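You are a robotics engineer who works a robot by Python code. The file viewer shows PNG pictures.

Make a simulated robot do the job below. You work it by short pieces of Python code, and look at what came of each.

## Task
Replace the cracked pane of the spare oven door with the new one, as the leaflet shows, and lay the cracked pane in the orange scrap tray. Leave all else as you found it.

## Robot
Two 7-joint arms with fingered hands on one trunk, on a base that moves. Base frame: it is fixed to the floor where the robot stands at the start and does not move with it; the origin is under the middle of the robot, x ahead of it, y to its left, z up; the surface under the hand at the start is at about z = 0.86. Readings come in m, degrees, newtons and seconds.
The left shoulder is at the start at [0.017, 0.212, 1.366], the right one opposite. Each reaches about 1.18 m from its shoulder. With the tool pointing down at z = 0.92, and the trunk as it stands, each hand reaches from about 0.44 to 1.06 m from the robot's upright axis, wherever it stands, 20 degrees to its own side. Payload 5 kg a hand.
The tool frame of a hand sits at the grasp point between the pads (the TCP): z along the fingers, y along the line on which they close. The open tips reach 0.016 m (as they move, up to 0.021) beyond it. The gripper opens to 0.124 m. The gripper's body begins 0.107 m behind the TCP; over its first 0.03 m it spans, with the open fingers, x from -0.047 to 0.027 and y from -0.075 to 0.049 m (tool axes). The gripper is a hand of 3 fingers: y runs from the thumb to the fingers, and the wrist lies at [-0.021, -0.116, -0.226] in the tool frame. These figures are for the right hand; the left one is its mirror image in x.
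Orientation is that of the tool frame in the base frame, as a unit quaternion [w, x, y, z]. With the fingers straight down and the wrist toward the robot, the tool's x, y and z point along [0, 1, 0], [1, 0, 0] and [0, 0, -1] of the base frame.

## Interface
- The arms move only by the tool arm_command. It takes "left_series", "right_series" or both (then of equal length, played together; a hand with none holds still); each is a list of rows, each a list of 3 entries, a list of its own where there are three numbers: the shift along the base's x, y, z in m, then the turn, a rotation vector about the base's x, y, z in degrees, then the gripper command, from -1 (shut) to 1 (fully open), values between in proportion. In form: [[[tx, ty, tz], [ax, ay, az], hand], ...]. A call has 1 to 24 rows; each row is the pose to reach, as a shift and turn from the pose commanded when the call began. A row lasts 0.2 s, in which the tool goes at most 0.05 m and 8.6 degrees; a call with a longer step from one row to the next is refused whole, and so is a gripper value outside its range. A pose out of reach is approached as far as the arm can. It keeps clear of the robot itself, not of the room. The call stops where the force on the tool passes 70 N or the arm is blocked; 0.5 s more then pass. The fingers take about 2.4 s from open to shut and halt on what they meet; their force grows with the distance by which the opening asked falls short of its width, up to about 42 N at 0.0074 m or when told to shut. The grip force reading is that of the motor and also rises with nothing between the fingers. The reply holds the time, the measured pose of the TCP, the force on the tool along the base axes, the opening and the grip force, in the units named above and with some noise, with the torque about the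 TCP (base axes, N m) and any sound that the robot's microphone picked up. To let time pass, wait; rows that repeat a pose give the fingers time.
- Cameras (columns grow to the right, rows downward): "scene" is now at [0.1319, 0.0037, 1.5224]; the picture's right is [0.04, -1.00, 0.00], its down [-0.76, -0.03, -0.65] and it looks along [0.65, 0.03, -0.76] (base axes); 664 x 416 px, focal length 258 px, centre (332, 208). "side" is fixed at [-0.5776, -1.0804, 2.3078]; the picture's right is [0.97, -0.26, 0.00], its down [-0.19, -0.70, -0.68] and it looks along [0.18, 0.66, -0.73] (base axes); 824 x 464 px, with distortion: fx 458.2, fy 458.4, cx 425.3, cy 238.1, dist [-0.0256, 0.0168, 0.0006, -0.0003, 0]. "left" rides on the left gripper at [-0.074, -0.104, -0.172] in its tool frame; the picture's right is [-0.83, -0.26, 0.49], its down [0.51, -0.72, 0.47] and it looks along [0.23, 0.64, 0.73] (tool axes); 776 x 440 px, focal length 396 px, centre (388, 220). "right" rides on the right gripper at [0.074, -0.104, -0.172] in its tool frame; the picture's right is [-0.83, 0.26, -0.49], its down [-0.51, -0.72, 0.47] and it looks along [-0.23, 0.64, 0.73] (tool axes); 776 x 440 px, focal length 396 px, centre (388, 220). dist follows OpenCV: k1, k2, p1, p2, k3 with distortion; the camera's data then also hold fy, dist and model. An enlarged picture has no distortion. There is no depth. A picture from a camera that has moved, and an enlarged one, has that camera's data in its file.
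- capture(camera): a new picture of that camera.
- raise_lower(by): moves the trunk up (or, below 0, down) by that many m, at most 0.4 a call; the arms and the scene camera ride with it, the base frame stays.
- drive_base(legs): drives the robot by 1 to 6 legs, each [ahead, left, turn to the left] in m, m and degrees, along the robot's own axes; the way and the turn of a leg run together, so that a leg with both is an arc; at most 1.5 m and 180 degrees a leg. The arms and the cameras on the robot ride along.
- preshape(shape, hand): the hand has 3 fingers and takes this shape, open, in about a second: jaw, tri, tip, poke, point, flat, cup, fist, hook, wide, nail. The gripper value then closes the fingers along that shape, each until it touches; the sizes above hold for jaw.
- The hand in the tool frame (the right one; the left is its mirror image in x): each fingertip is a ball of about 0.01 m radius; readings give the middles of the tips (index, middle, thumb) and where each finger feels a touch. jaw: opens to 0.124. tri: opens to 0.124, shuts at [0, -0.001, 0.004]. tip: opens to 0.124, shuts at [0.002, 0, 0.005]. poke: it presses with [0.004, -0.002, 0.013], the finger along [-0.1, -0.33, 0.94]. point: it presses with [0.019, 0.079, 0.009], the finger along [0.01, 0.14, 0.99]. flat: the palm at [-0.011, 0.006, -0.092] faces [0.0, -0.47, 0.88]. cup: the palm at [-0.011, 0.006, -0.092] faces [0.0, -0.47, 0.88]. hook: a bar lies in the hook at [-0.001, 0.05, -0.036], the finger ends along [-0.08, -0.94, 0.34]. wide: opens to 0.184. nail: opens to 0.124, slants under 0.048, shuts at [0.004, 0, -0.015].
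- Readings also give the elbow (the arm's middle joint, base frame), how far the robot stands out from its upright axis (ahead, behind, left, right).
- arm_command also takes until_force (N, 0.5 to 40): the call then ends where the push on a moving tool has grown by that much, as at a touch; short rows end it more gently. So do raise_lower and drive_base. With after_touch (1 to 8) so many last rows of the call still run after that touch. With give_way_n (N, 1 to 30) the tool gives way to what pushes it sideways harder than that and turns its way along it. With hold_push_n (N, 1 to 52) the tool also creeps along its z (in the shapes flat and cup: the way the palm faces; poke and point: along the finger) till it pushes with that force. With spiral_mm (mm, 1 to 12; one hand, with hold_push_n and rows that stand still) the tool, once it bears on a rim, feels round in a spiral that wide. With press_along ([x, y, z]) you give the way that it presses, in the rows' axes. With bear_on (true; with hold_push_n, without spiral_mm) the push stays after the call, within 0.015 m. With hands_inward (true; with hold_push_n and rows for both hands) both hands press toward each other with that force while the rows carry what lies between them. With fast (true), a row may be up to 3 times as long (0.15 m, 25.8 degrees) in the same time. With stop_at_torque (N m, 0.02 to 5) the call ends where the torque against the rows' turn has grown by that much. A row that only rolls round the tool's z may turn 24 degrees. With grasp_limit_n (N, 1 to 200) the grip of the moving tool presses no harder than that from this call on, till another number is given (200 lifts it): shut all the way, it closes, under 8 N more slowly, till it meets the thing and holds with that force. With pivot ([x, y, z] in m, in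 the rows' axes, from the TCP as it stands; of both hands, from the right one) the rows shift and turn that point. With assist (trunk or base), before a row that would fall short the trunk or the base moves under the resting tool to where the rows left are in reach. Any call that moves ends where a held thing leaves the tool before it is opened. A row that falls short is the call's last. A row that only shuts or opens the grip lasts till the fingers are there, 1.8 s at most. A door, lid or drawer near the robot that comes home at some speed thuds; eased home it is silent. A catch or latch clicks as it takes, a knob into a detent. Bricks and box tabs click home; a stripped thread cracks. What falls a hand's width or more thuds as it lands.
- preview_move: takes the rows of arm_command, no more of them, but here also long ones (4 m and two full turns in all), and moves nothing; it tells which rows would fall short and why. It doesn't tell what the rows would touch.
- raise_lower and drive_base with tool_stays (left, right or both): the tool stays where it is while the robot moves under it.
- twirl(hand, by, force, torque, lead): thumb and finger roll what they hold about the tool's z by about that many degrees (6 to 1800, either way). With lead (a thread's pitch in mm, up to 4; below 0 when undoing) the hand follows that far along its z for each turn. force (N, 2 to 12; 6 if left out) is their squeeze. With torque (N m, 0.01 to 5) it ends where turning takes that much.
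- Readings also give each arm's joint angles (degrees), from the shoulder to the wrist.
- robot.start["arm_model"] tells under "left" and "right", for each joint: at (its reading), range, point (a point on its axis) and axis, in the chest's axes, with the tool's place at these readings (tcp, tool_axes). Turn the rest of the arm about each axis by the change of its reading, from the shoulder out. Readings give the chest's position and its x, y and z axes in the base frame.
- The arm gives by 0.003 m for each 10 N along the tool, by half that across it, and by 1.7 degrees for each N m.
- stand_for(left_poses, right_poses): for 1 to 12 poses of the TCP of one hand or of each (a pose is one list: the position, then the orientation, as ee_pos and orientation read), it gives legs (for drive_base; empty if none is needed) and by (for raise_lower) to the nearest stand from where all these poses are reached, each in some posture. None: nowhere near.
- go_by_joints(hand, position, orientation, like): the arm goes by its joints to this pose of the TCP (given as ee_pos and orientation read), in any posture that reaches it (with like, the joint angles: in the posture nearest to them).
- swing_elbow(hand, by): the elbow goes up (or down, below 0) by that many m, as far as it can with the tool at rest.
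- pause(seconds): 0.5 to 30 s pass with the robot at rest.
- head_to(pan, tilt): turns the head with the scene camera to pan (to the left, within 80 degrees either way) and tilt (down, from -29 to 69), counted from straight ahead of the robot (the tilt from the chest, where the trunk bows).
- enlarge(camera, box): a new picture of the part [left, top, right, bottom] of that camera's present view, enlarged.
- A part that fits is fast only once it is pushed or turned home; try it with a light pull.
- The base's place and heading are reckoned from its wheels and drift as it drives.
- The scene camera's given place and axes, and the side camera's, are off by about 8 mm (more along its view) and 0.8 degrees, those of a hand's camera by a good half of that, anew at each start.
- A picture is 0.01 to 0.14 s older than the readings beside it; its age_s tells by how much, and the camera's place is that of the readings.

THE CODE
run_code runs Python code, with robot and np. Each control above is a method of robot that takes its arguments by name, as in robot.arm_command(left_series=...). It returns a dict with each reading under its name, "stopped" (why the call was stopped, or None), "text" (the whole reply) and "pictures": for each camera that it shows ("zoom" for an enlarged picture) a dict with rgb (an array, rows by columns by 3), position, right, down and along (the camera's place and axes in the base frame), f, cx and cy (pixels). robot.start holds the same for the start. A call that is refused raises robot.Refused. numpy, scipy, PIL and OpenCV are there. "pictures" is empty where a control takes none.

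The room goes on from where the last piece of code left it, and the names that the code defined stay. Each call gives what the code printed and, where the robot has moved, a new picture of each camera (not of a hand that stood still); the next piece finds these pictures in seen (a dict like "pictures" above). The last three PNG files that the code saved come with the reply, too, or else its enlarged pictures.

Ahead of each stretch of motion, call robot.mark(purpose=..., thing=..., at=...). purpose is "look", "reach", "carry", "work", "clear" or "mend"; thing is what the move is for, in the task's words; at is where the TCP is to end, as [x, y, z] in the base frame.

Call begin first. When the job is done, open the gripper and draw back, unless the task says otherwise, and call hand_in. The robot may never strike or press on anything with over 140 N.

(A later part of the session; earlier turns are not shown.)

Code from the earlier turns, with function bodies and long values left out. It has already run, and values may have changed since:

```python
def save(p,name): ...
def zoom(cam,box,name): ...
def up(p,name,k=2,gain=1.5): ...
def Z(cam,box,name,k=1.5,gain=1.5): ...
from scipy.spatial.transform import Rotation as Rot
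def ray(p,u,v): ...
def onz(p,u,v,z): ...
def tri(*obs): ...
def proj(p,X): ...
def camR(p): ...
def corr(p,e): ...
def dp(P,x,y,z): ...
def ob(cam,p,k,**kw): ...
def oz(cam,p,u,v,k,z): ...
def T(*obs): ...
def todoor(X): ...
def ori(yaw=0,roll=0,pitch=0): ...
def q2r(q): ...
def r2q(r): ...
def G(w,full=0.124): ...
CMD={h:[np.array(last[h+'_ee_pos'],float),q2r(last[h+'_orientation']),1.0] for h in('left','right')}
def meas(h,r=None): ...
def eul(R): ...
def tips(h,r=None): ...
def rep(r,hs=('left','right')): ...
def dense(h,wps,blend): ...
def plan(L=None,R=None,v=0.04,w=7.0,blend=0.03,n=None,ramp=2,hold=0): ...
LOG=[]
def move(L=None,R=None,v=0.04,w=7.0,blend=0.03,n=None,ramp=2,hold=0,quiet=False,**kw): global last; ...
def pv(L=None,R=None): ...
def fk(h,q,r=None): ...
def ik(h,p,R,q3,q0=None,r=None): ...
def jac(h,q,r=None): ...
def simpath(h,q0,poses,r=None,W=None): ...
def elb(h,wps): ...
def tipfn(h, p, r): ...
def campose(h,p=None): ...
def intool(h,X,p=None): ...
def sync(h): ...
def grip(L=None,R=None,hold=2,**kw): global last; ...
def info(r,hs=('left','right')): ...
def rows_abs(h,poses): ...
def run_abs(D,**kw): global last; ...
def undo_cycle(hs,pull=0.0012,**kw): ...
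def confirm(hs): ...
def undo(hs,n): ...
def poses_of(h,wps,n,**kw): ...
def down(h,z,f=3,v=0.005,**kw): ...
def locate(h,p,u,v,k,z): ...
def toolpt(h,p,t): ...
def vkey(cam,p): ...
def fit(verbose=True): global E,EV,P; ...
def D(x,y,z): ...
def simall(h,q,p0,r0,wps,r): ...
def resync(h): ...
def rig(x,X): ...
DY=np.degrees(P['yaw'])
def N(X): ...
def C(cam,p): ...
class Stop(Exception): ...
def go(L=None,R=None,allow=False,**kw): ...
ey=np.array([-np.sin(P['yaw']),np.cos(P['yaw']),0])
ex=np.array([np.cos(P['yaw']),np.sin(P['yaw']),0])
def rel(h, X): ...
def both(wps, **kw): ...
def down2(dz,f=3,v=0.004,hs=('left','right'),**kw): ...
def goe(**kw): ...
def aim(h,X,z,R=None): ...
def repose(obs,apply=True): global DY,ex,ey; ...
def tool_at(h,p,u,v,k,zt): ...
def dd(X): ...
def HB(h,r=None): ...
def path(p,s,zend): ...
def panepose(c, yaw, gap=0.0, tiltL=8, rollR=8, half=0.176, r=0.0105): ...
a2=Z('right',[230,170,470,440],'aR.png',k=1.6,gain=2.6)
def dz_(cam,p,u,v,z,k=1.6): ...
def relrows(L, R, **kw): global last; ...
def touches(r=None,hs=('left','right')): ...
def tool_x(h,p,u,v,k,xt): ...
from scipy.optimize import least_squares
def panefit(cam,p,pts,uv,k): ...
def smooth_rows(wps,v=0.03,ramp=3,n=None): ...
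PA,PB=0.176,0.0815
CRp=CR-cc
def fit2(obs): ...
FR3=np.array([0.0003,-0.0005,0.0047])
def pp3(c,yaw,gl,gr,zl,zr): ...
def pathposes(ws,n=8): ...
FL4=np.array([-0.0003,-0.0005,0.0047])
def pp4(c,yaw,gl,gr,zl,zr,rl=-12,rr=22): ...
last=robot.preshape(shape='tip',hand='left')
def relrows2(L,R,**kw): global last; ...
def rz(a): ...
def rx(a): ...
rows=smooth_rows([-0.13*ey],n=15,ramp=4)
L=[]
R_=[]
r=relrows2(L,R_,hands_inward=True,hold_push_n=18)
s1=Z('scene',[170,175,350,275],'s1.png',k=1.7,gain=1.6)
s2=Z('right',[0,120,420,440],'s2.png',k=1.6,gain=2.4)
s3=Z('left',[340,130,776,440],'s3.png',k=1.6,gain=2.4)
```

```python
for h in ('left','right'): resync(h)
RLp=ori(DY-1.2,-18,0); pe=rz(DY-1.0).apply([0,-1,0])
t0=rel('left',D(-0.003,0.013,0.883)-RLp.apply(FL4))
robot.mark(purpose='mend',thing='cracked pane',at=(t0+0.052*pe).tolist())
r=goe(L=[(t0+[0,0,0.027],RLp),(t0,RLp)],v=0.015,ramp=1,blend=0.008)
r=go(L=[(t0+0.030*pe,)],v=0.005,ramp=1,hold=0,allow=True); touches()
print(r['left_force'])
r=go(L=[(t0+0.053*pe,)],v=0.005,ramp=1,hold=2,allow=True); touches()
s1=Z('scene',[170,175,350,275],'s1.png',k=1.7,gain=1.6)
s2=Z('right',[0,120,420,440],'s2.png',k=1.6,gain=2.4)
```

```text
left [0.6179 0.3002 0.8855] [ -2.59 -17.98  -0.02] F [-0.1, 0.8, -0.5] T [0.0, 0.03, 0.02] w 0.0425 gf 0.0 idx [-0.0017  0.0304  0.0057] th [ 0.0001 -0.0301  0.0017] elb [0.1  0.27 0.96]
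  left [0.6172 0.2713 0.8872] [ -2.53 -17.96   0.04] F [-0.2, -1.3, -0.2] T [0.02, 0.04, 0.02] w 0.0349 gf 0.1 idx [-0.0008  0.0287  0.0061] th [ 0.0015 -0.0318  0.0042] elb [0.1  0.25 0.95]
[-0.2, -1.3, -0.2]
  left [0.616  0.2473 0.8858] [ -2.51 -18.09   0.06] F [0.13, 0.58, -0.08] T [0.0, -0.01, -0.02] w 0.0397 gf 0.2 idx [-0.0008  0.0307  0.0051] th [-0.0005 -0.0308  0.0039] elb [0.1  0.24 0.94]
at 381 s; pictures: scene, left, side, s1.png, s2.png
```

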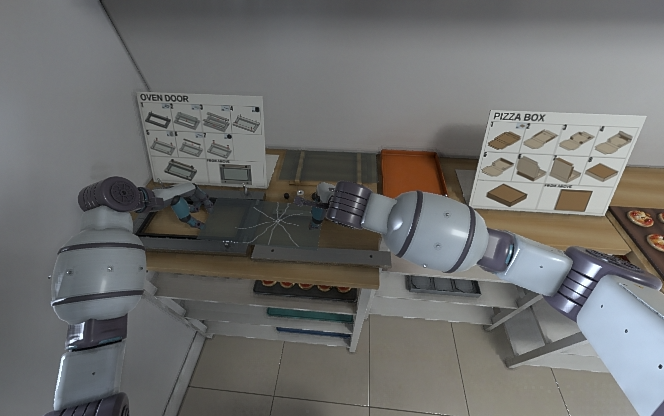

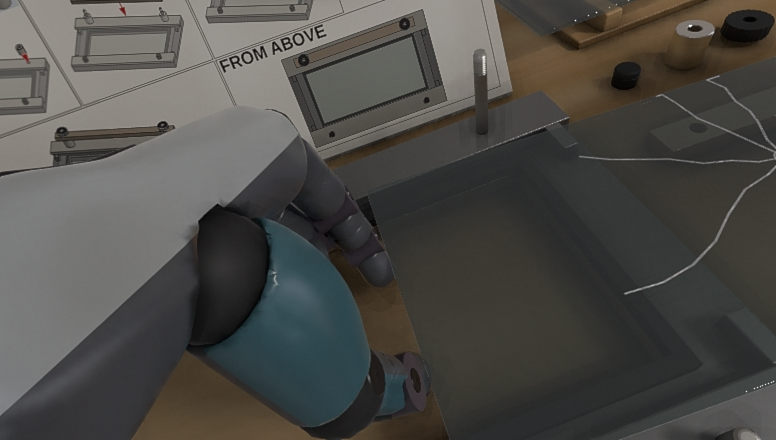

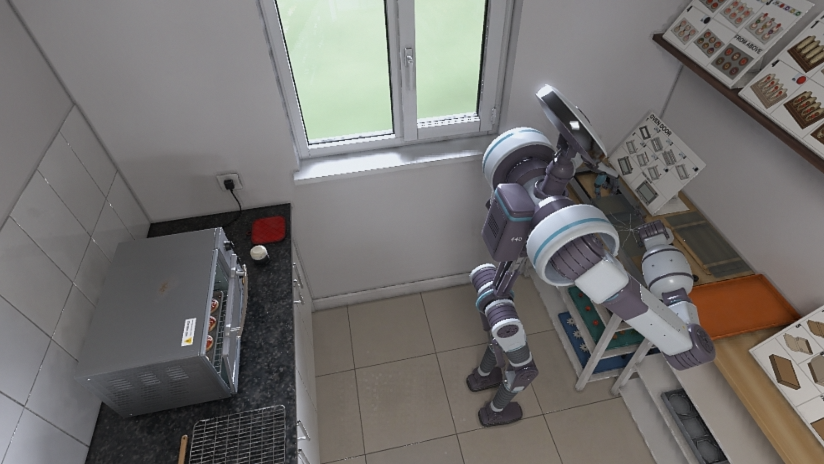

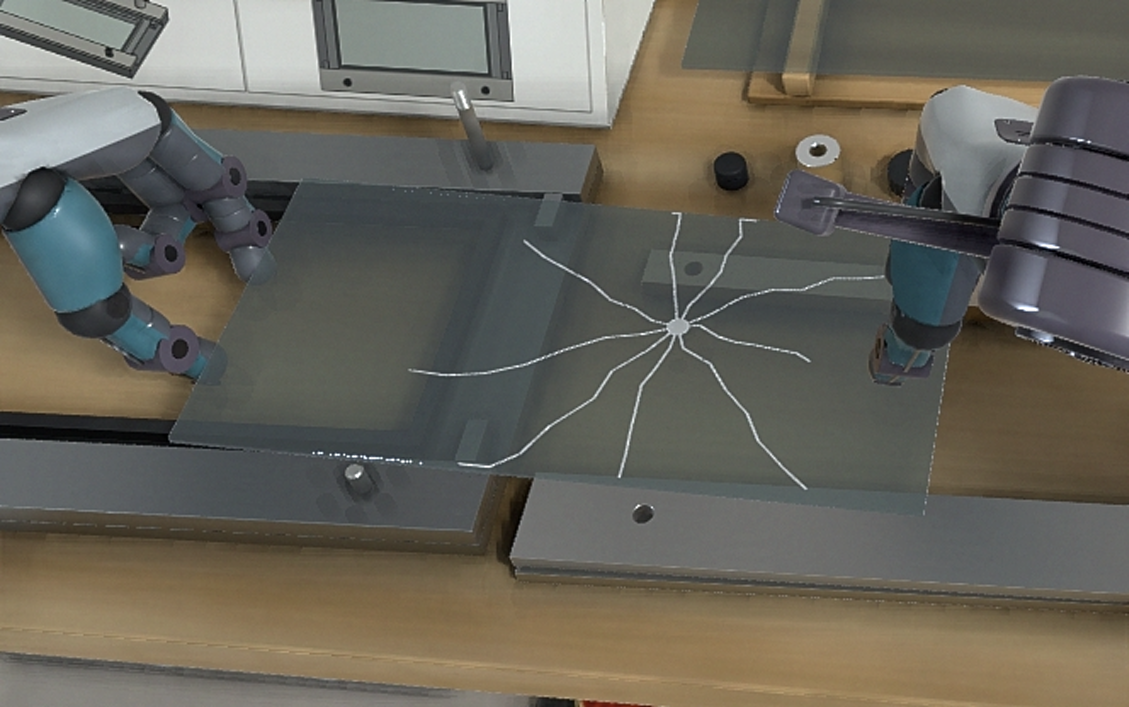

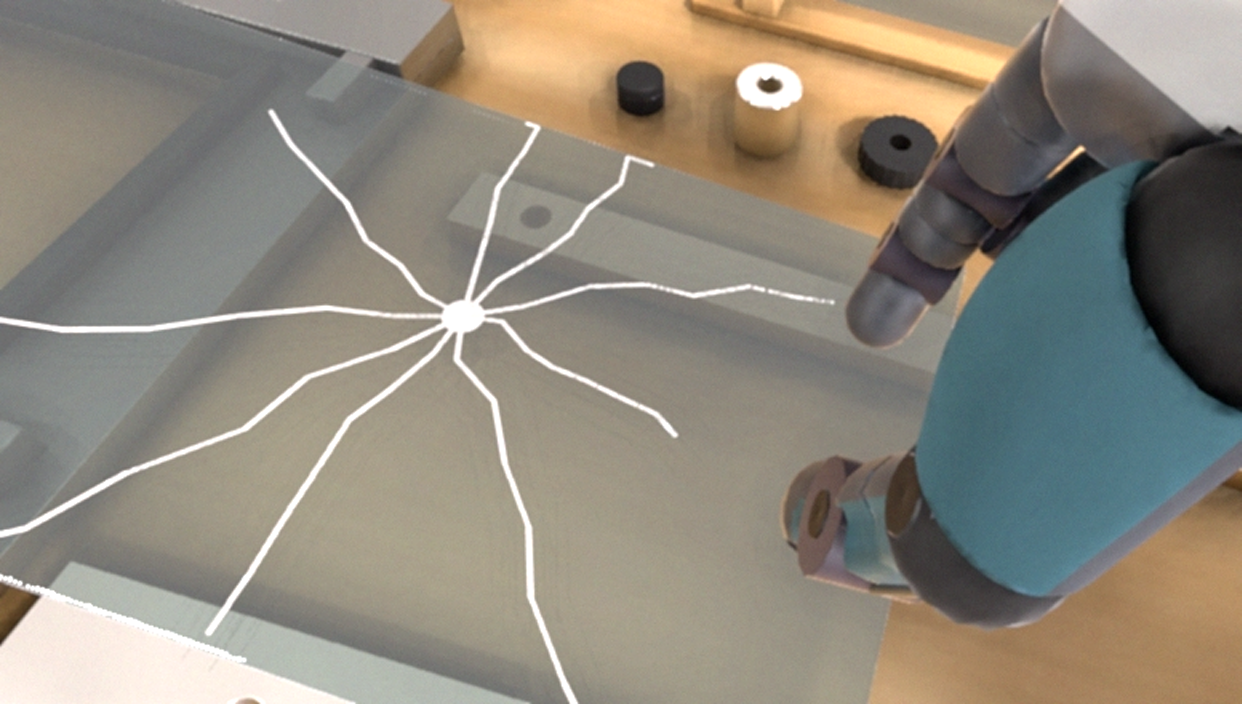

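```python
obsR=[(CRp[0],(462,316)),(CRp[1],(833,302)),(CRp[2],(676,436)),(CRp[4],(592,286)),(CRp[5],(692,295)),(CRp[6],(750,286)),(CRp[7],(494,401)),(CRp[8],(527,524)),(CRp[9],(529,595))]
obsS=[(CRp[0],(678,326)),(CRp[2],(810,361)),(CRp[3],(806,488)),([PB,PA,0],(301,179)),([-PB,PA,0],(168,441)),([-PB,-PA,0],(924,515))]
print(fit2([('right',s2,1.6,obsR)])); print(fit2([('scene',s1,1.7,obsS)])); xP,e=fit2([('right',s2,1.6,obsR),('scene',s1,1.7,obsS)]); print(xP,e)
print('NL',oz('scene',s1,168,441,1.7,0.897),'FL',oz('scene',s1,301,179,1.7,0.897),'NR',oz('scene',s1,924,515,1.7,0.876),'crack',oz('right',s2,462,316,1.6,0.884),oz('scene',s1,678,326,1.7,0.884))
RW=ori(-2.7,0,0); tW=np.array([0.6105,0.060,0.912])
robot.mark(purpose='reach',thing='cracked pane',at=tW.tolist())
last=robot.preshape(shape='wide',hand='right'); CMD['right'][2]=1.0; print(last['right_fingertips'],last['right_grip_width'])
pl_=CMD['left'][0]
r=goe(L=[(pl_+[0,0.012,0.012],),(pl_+[0,0.03,0.05],),(np.array([0.60,0.33,0.96]),ori(DY,-15,0))],R=[(CMD['right'][0]+[0,0.005,0.008],),(np.array([0.609,-0.03,0.925]),ori(-2.7,10,0)),(tW,RW)],v=0.03)
print(r['right_fingertips'])
e1=Z('scene',[215,150,335,265],'e1.png',k=1.7,gain=1.6)
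```

```text
(array([ 0.6076,  0.0649,  0.8865, -3.0935,  2.0417,  0.0496]), np.float64(0.22))
(array([ 0.6059,  0.0628,  0.8865, -3.4052,  0.6818, -1.5975]), np.float64(1.04))
[ 0.6082  0.0648  0.8833 -3.2692  0.904  -1.5915] 0.94
NL [0.5287 0.236  0.897 ] FL [0.6918 0.2292 0.897 ] NR [ 0.517 -0.11   0.876] crack [0.6138 0.0192 0.884 ] [0.6138 0.019  0.884 ]
[[0.0078, 0.0996, -0.0194], [-0.0161, 0.0971, -0.015], [-0.0021, -0.1019, -0.0168]] 0.1771
  left [0.6005 0.33   0.957 ] [ -1.41 -15.19   0.07] F [-0.3, -0.6, 0.8] T [-0.03, -0.01, -0.04] w 0.0397 gf 0.0 idx [-0.0008  0.0307  0.0051] th [-0.0005 -0.0308  0.0039] elb [0.11 0.29 0.98]
  right [0.6104 0.0588 0.911 ] [-3.18 -0.11  0.31] F [0.1, 0.8, -0.7] T [0.03, 0.02, -0.02] w 0.1834 gf 0.0 idx [ 0.0094  0.1009 -0.0187] th [ 0.0001 -0.1031 -0.0197] elb [ 0.42 -0.39  1.11]
[[0.0094, 0.1009, -0.0187], [-0.0158, 0.1028, -0.0188], [0.0001, -0.1031, -0.0197]]
at 384 s; pictures: scene, right, left, side, e1.png
```

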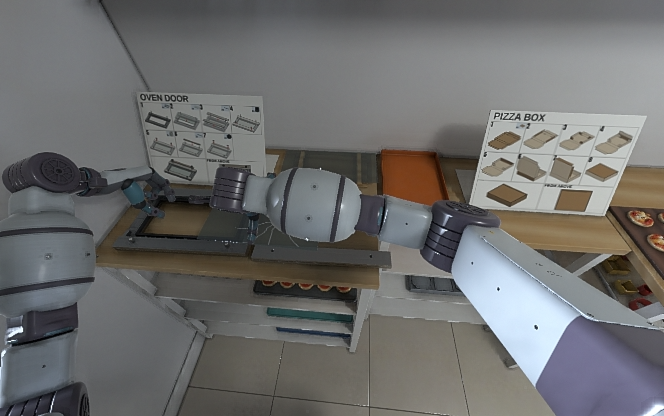

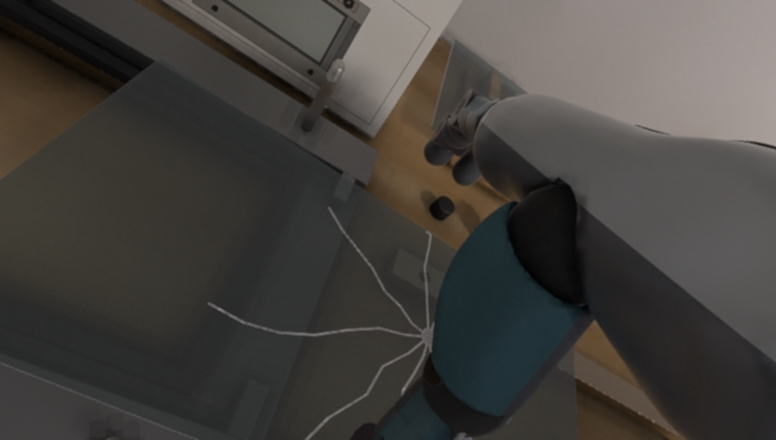

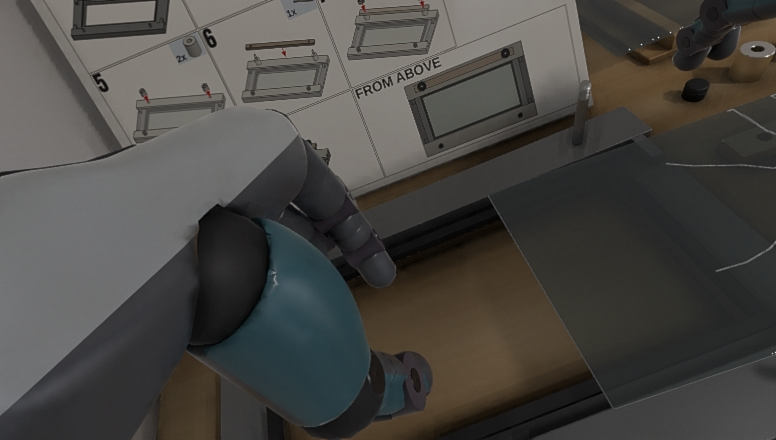

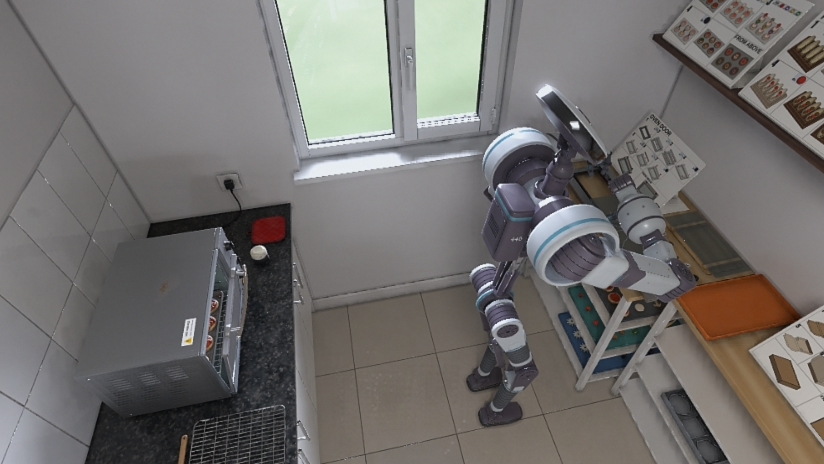

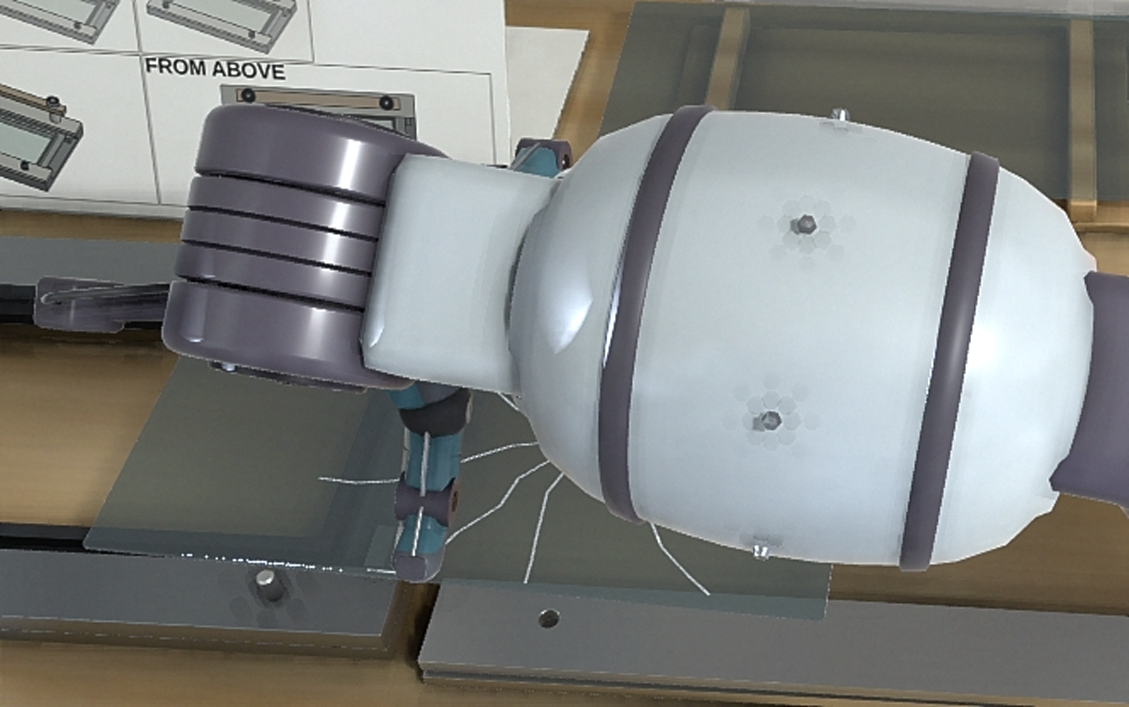

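```python
e2=Z('left',[656,0,776,90],'e2.png',k=1.4,gain=2.4)
e3=Z('right',[400,70,520,200],'e3.png',k=1.4,gain=2.4)
e4=Z('scene',[236,205,286,255],'e4.png',k=1.6,gain=1.7)
```

```text
at 384 s; pictures: e2.png, e3.png, e4.png
```

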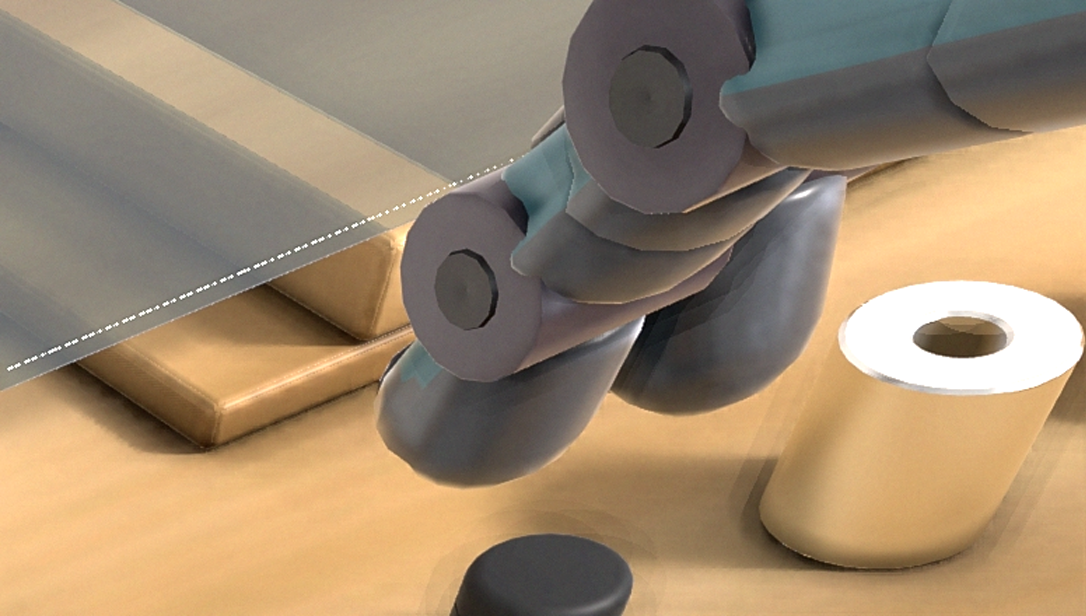

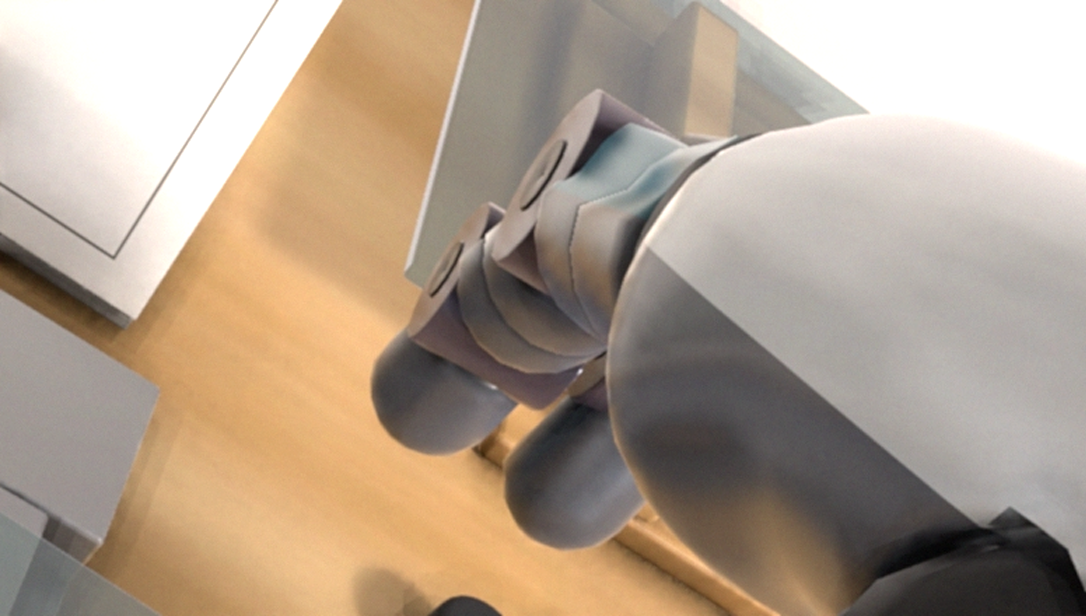

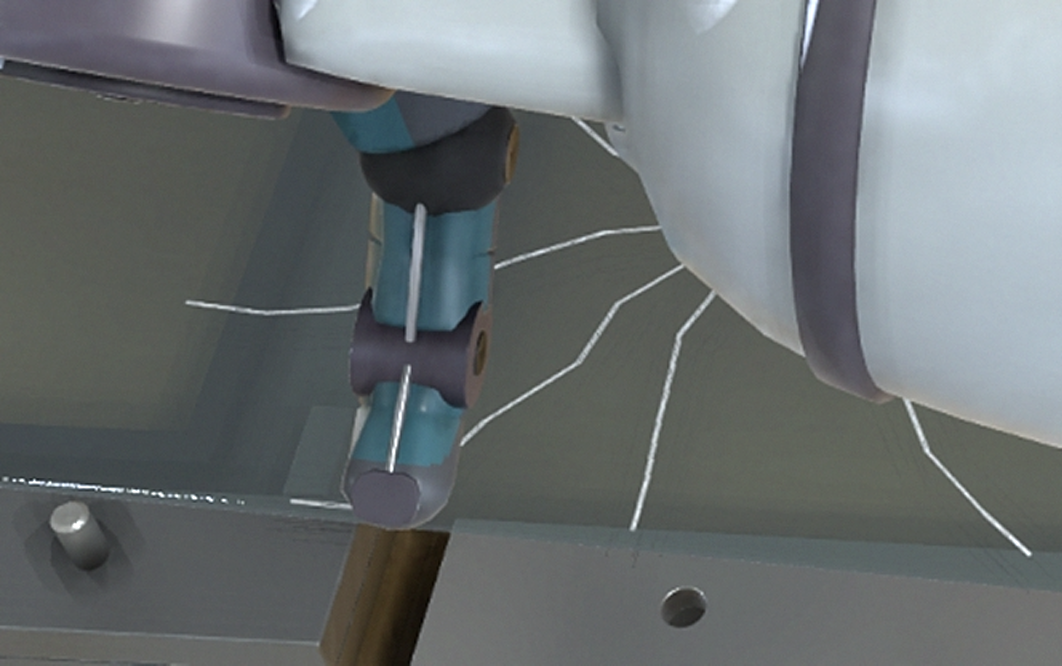

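```python
ppR,RtR=campose('right')
def rt_x(cam,p,u,v,k,xt):
    o,d=ray(C(cam,p),u/k,v/k); o=RtR.inv().apply(o-ppR); d=RtR.inv().apply(d); return (o+d*(xt-o[0])/d[0]).round(4)
print('tri DIP',intool('right',T(('left',e2,465,290,1.4),('right',e3,447,268,1.4))[0]).round(4),'PIP',intool('right',T(('left',e2,648,97,1.4),('right',e3,543,173,1.4))[0]).round(4),'tip',intool('right',T(('left',e2,470,398,1.4),('right',e3,442,385,1.4))[0]).round(4))
print('left cam: DIP',rt_x('left',e2,465,290,1.4,0.0205),'PIP',rt_x('left',e2,648,97,1.4,0.022),'tip',rt_x('left',e2,470,398,1.4,0.0094))
pcS=C('scene',e4); print('thumb tip proj',proj(pcS,ppR+RtR.apply([0.0001,-0.1031,-0.0197]))*1.6)
# thumb: IP joint on a circle round the tip, seen from the head
o,d=ray(pcS,420/1.6,355/1.6); o=RtR.inv().apply(o-ppR); d=RtR.inv().apply(d)
o2,d2=ray(pcS,397/1.6,478/1.6); o2=RtR.inv().apply(o2-ppR); d2=RtR.inv().apply(d2)
tip=o2+d2*(-0.0197-o2[2])/d2[2]; print('tip',tip.round(4),'dir',d.round(3))
for z in (-0.03,-0.035,-0.04,-0.045,-0.05):
    j=o+d*(z-o[2])/d[2]; print(z,j.round(4),'len',np.linalg.norm(j-tip).round(4),'slant',np.degrees(np.arctan2(j[1]-tip[1],tip[2]-j[2])).round(1))
print('thumb IP in tip shape (right cam)',[tool_x('right',a2,660,540,1.6,xt) for xt in (0.012,0.0135)], 'its tip (0.0006,-0.0398,0.0036)')
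```

```text
tri DIP [ 0.0186  0.1014 -0.0354] PIP [ 0.022   0.0856 -0.0631] tip [ 0.0056  0.109  -0.0138]
left cam: DIP [ 0.0205  0.0996 -0.0373] PIP [ 0.022   0.0857 -0.0635] tip [ 0.0094  0.1054 -0.0175]
thumb tip proj [399.0232 476.1201]
tip [ 0.0004 -0.1036 -0.0197] dir [0.354 0.521 0.777]
-0.03 [ 0.0002 -0.0805 -0.03  ] len 0.0253 slant 65.9
-0.035 [-0.0021 -0.0839 -0.035 ] len 0.0251 slant 52.2
-0.04 [-0.0044 -0.0872 -0.04  ] len 0.0265 slant 38.9
-0.045 [-0.0067 -0.0906 -0.045 ] len 0.0293 slant 27.2
-0.05 [-0.0089 -0.0939 -0.05  ] len 0.0331 slant 17.7
thumb IP in tip shape (right cam) [array([ 0.012 , -0.0511, -0.021 ]), array([ 0.0135, -0.0524, -0.0247])] its tip (0.0006,-0.0398,0.0036)
at 384 s; pictures: none, as the robot has not moved
```

```python
g1=Z('right',[0,40,460,440],'g1.png',k=1.6,gain=2.4)
pl=robot.capture(camera='left')['pictures']['left']
print('left cam FL,NL',oz('left',pl,489,196,1,0.897),oz('left',pl,613,407,1,0.897), 'tri FL',T(('left',pl,489,196,1),('right',seen['right'],158,62,1)))
```

```text
left cam FL,NL [0.6921 0.2337 0.897 ] [0.5347 0.2408 0.897 ] tri FL (array([0.6968, 0.2317, 0.8889]), [0.0011, 0.0011])
at 384 s; pictures: g1.png
```

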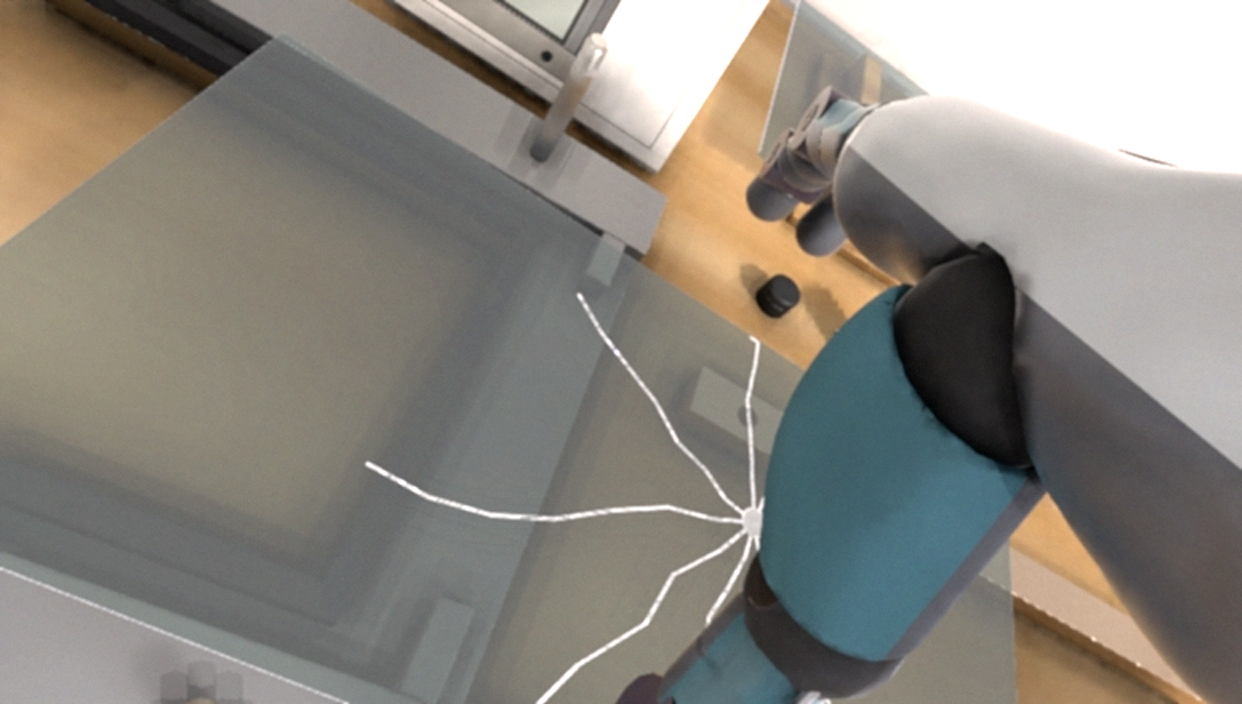

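```python
def edgefit(cam,p,k,edges,x0,a=PA,b=PB,prior=None):
    # edges: name -> pixel points on that top edge of the pane
    pc=C(cam,p)
    def res(x):
        Rp=Rot.from_euler('ZXY',x[3:],degrees=True); out=[]
        for nm,pts in edges.items():
            for u,v in pts:
                o,d=ray(pc,u/k,v/k); o=Rp.inv().apply(o-x[:3]); d=Rp.inv().apply(d); w=o-d*o[2]/d[2]
                if isinstance(nm,tuple): out+=[w[0]-nm[0],w[1]-nm[1]]
                else: out.append({'far':w[0]-b,'near':w[0]+b,'left':w[1]-a,'right':w[1]+a}[nm])
        out=list(np.array(out)*1000)
        if prior: out+=[(x[i]-x0[i])/s for i,s in prior.items()]
        return np.array(out)
    s=least_squares(res,np.array(x0,float),x_scale=[.001]*3+[.3]*3); return s.x.round(4),np.sqrt(np.mean(s.fun**2)).round(2)
ed={'left':[(279,36),(0,246)],'far':[(279,36),(600,235),(803,372)],'near':[(0,567),(350,700)],'right':[(1011,560),(1017,700)],tuple(CRp[0][:2]):[(754,521)]}
print(edgefit('right',g1,1.6,ed,[0.608,0.063,0.887,-3.2,3,0]))
xP,e=edgefit('right',g1,1.6,ed,[0.608,0.063,0.8875,-3.2,3,0],prior={2:0.001,4:1,5:0.7}); print(xP,e)
print('stud foot',oz('right',g1,542,150,1.6,0.885),D(0.1,-0.1405,0),'rail end',oz('right',g1,645,245,1.6,0.885),campose('right',g1)[0],CMD['right'][0])
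```

```text
(array([ 0.6076,  0.062 ,  0.882 , -2.7737,  1.4579, -1.1235]), np.float64(1.17))
[ 0.6071  0.0616  0.8841 -2.6069  1.9234  0.0594] 1.59
stud foot [0.7177 0.141  0.885 ] [0.7182 0.1424 0.    ] rail end [0.7009 0.0891 0.885 ] [0.6104 0.0588 0.911 ] [0.6105 0.06   0.912 ]
at 384 s; pictures: none, as the robot has not moved
```

```python
GW=lambda w: G(w,0.184)
RW=ori(-2.7,2.5,0.7); tW=rel('right',np.array([0.6073,0.0640,0.8765]))
robot.mark(purpose='reach',thing='cracked pane',at=tW.tolist())
r=goe(R=[(tW+[0,0,0.018],RW,GW(0.176)),(tW,RW,GW(0.172))],v=0.010,ramp=1,blend=0.006); touches()
r=down2(0.012,f=2.5,v=0.002,hs=('right',)); touches(); print(r['right_fingertips'])
pp,Rt=campose('right'); print([(pp+Rt.apply(t)).round(4) for t in r['right_fingertips']])
e4=Z('scene',[236,215,286,265],'e4.png',k=1.5,gain=1.7)
e3=Z('right',[370,80,520,230],'e3.png',k=1.4,gain=2.4)
```

```text
right [0.6069 0.0653 0.8754] [-2.74  2.43  0.66] F [0.2, -0.2, -0.1] T [0.02, -0.02, -0.02] w 0.173 gf 0.1 idx [ 0.0091  0.0951 -0.0141] th [ 0.0008 -0.0961 -0.0152] elb [ 0.41 -0.4   1.09]
down: stopped in row 5 (right hand): the force on the tool changed by as much as 
  right [0.6071 0.065  0.8712] [-2.76  2.49  0.9 ] F [-1.3, 0.0, 1.2] T [-0.02, 0.07, 0.02] w 0.1726 gf 0.1 idx [ 0.0088  0.096  -0.0142] th [ 0.0003 -0.0982 -0.0155] elb [ 0.41 -0.4   1.09]
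   > right_touch: [-, -, [-0.0006, -0.0821, -0.0143]]
   right touch [0.5243 0.0682 0.8865] offset [16.  -1.6 -1.5] elev -5.2
[[0.0088, 0.096, -0.0142], [-0.0149, 0.0962, -0.0127], [0.0003, -0.0982, -0.0155]]
[array([0.7036, 0.0686, 0.8843]), array([0.7026, 0.045 , 0.8818]), array([0.5092, 0.0693, 0.8883])]
at 387 s; pictures: scene, right, side, e4.png, e3.png
```

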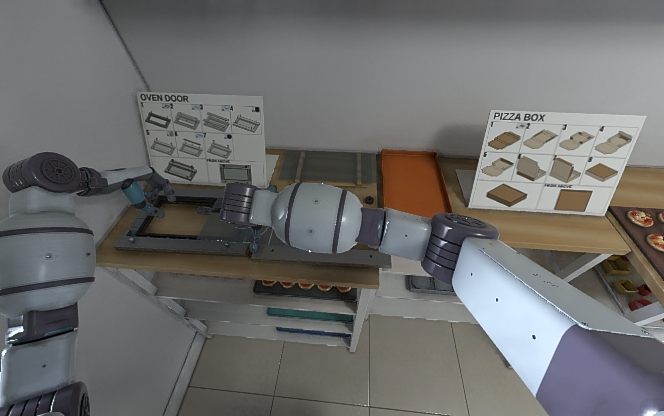

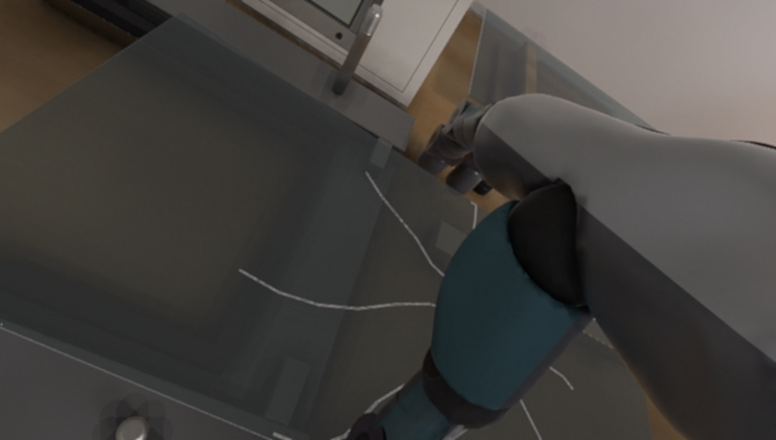

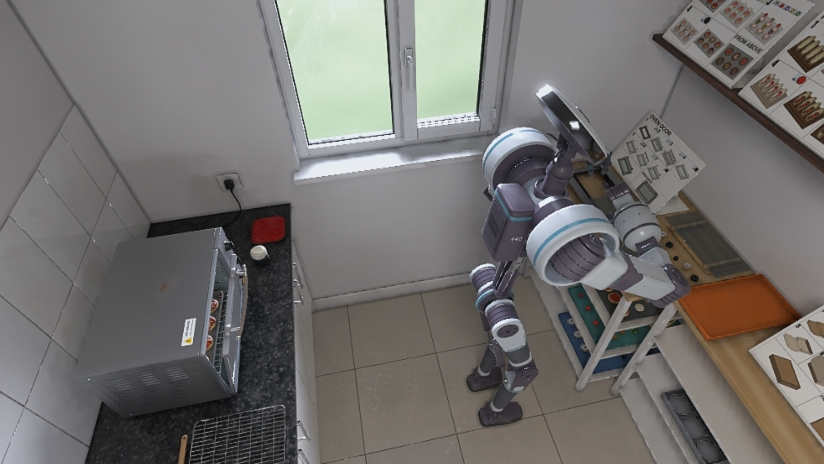

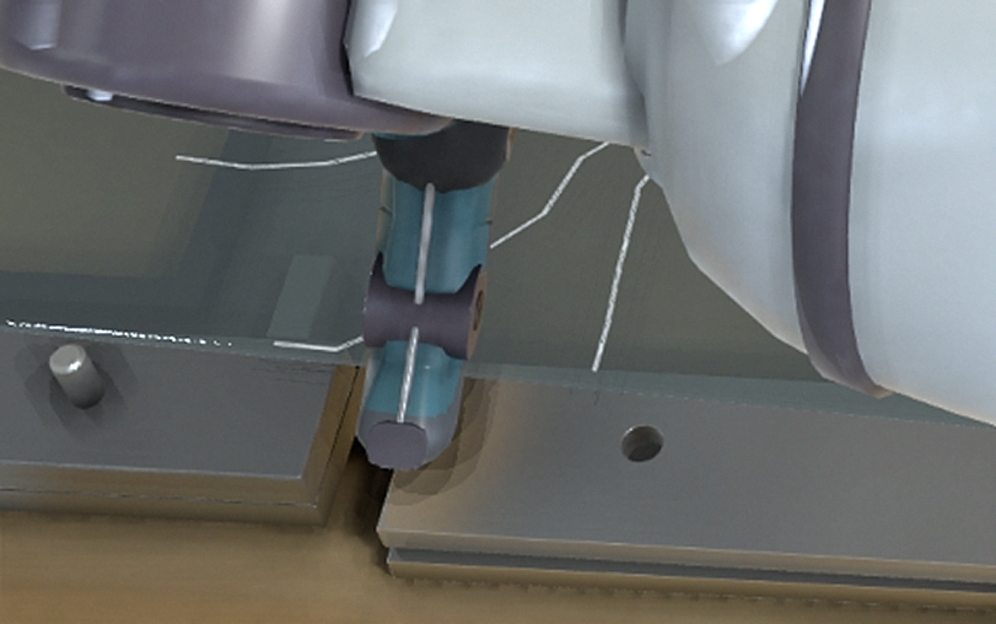

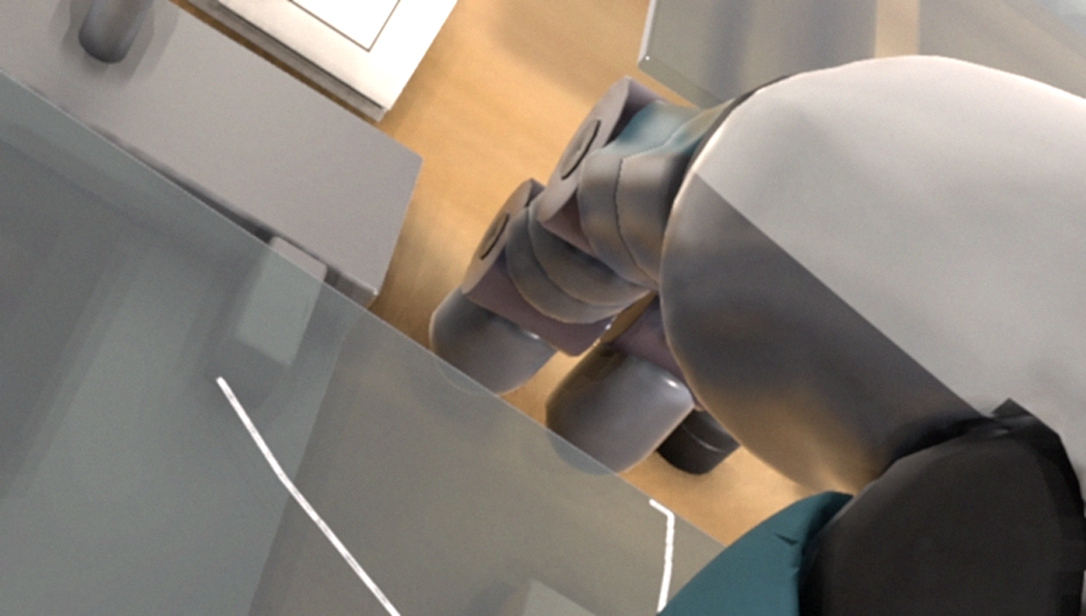

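```python
def cradle(c,yaw,zl,zr,dl=0.0,dr=0.0,rr=45,tl=0):
    # hook TCP 0.06 inside the left end (dl further out), right ball middles dr outside the right end
    Rz=rz(yaw); RL=ori(yaw+90,0,tl); RR=ori(yaw,rr,0)
    a=np.array(c,float)+Rz.apply([0,PA-0.06+dl,0]); a[2]=zl; b=np.array(c,float)+Rz.apply([0,-PA-dr,0]); b[2]=zr
    return (a,RL),(b-RR.apply(FR3),RR)
def cpath(ws,n=4):
    out=[]
    for w0,w1 in zip(ws[:-1],ws[1:]):
        for t in np.linspace(0,1,n+1)[1:]:
            w=np.array(w0)*(1-t)+np.array(w1)*t; out.append(cradle([w[0],w[1],0],w[2],w[3],w[4],dr=-0.005))
    return out
for xf in (0.73,0.66):
    ws=[(0.61,0.115,-2.7,0.865,0.876),(0.61,0.10,-2.7,0.90,0.912),(0.61,-0.10,-15,0.90,0.912),(0.63,-0.30,-50,0.90,0.912),(xf,-0.42,-92.7,0.90,0.912),(xf,-0.42,-92.7,0.868,0.88)]
    sq=[cradle([0.61,0.115,0],-2.7,0.92,0.92)]+cpath(ws)
    print('xf',xf); pv(L=[s[0] for s in sq],R=[s[1] for s in sq])
```

```text
xf 0.73
every row is in reach
left fingertips at the last pose, as now bent (base frame): [[0.875, -0.427, 0.863], [0.842, -0.412, 0.925], [0.814, -0.423, 0.864]]
right fingertips at the last pose, as now bent (base frame): [[0.548, -0.508, 0.899], [0.531, -0.507, 0.881], [0.55, -0.314, 0.894]]
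xf 0.66
every row is in reach
left fingertips at the last pose, as now bent (base frame): [[0.805, -0.427, 0.863], [0.772, -0.412, 0.925], [0.744, -0.423, 0.864]]
right fingertips at the last pose, as now bent (base frame): [[0.478, -0.508, 0.899], [0.461, -0.507, 0.881], [0.48, -0.314, 0.894]]
at 387 s; pictures: scene, side
```

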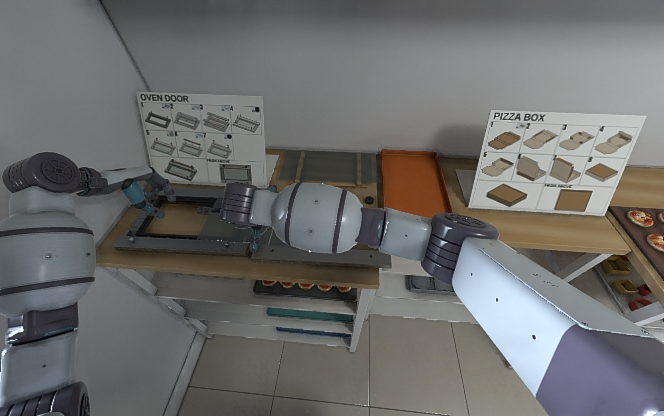

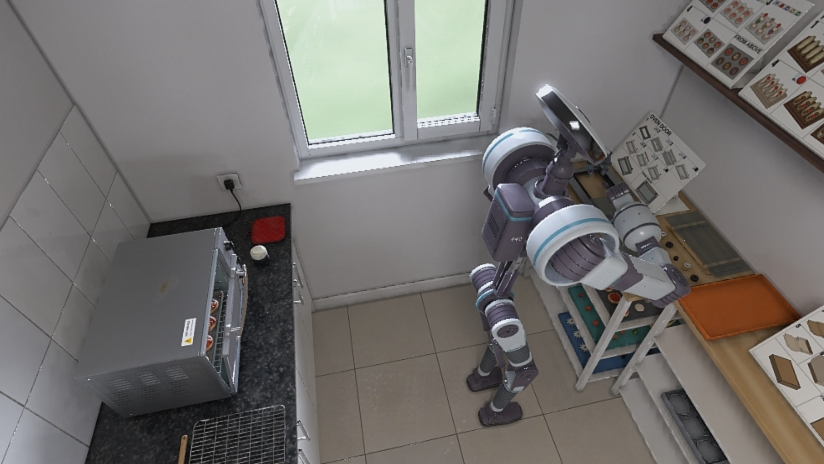

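```python
robot.mark(purpose='mend',thing='cracked pane',at=[0.60,-0.11,0.93])
p=CMD['right'][0]
r=goe(R=[(p+[0,0,0.012],RW,GW(0.18)),(p+[0,-0.01,0.04],RW,GW(0.18)),(np.array([0.60,-0.12,0.93]),ori(-2.7,35,0),GW(0.17))],v=0.035,blend=0.015)
last=robot.preshape(shape='tip',hand='right'); CMD['right'][2]=1.0
last=robot.preshape(shape='hook',hand='left'); CMD['left'][2]=1.0
print(last['left_fingertips'],last['left_grip_width'],last['right_fingertips'])
h1=Z('scene',[105,160,205,230],'h1.png',k=1.6,gain=1.7)
h2=Z('left',[200,80,560,400],'h2.png',k=1.5,gain=2.4)
```

```text
right [ 0.5997 -0.1187  0.9293] [-3.15 35.12  0.36] F [-0.3, 0.1, 0.1] T [0.01, -0.01, 0.01] w 0.1707 gf 0.2 idx [ 0.0088  0.0944 -0.0132] th [ 0.0009 -0.0954 -0.0134] elb [ 0.29 -0.66  1.08]
[[-0.0122, 0.0443, -0.0196], [0.0153, 0.0504, -0.0092], [-0.0617, 0.0612, -0.0528]] 0.0401 [[0.0004, 0.0712, 0.0025], [-0.0133, -0.0052, -0.057], [0.0, -0.0724, 0.0013]]
at 394 s; pictures: scene, right, side, h1.png, h2.png
```

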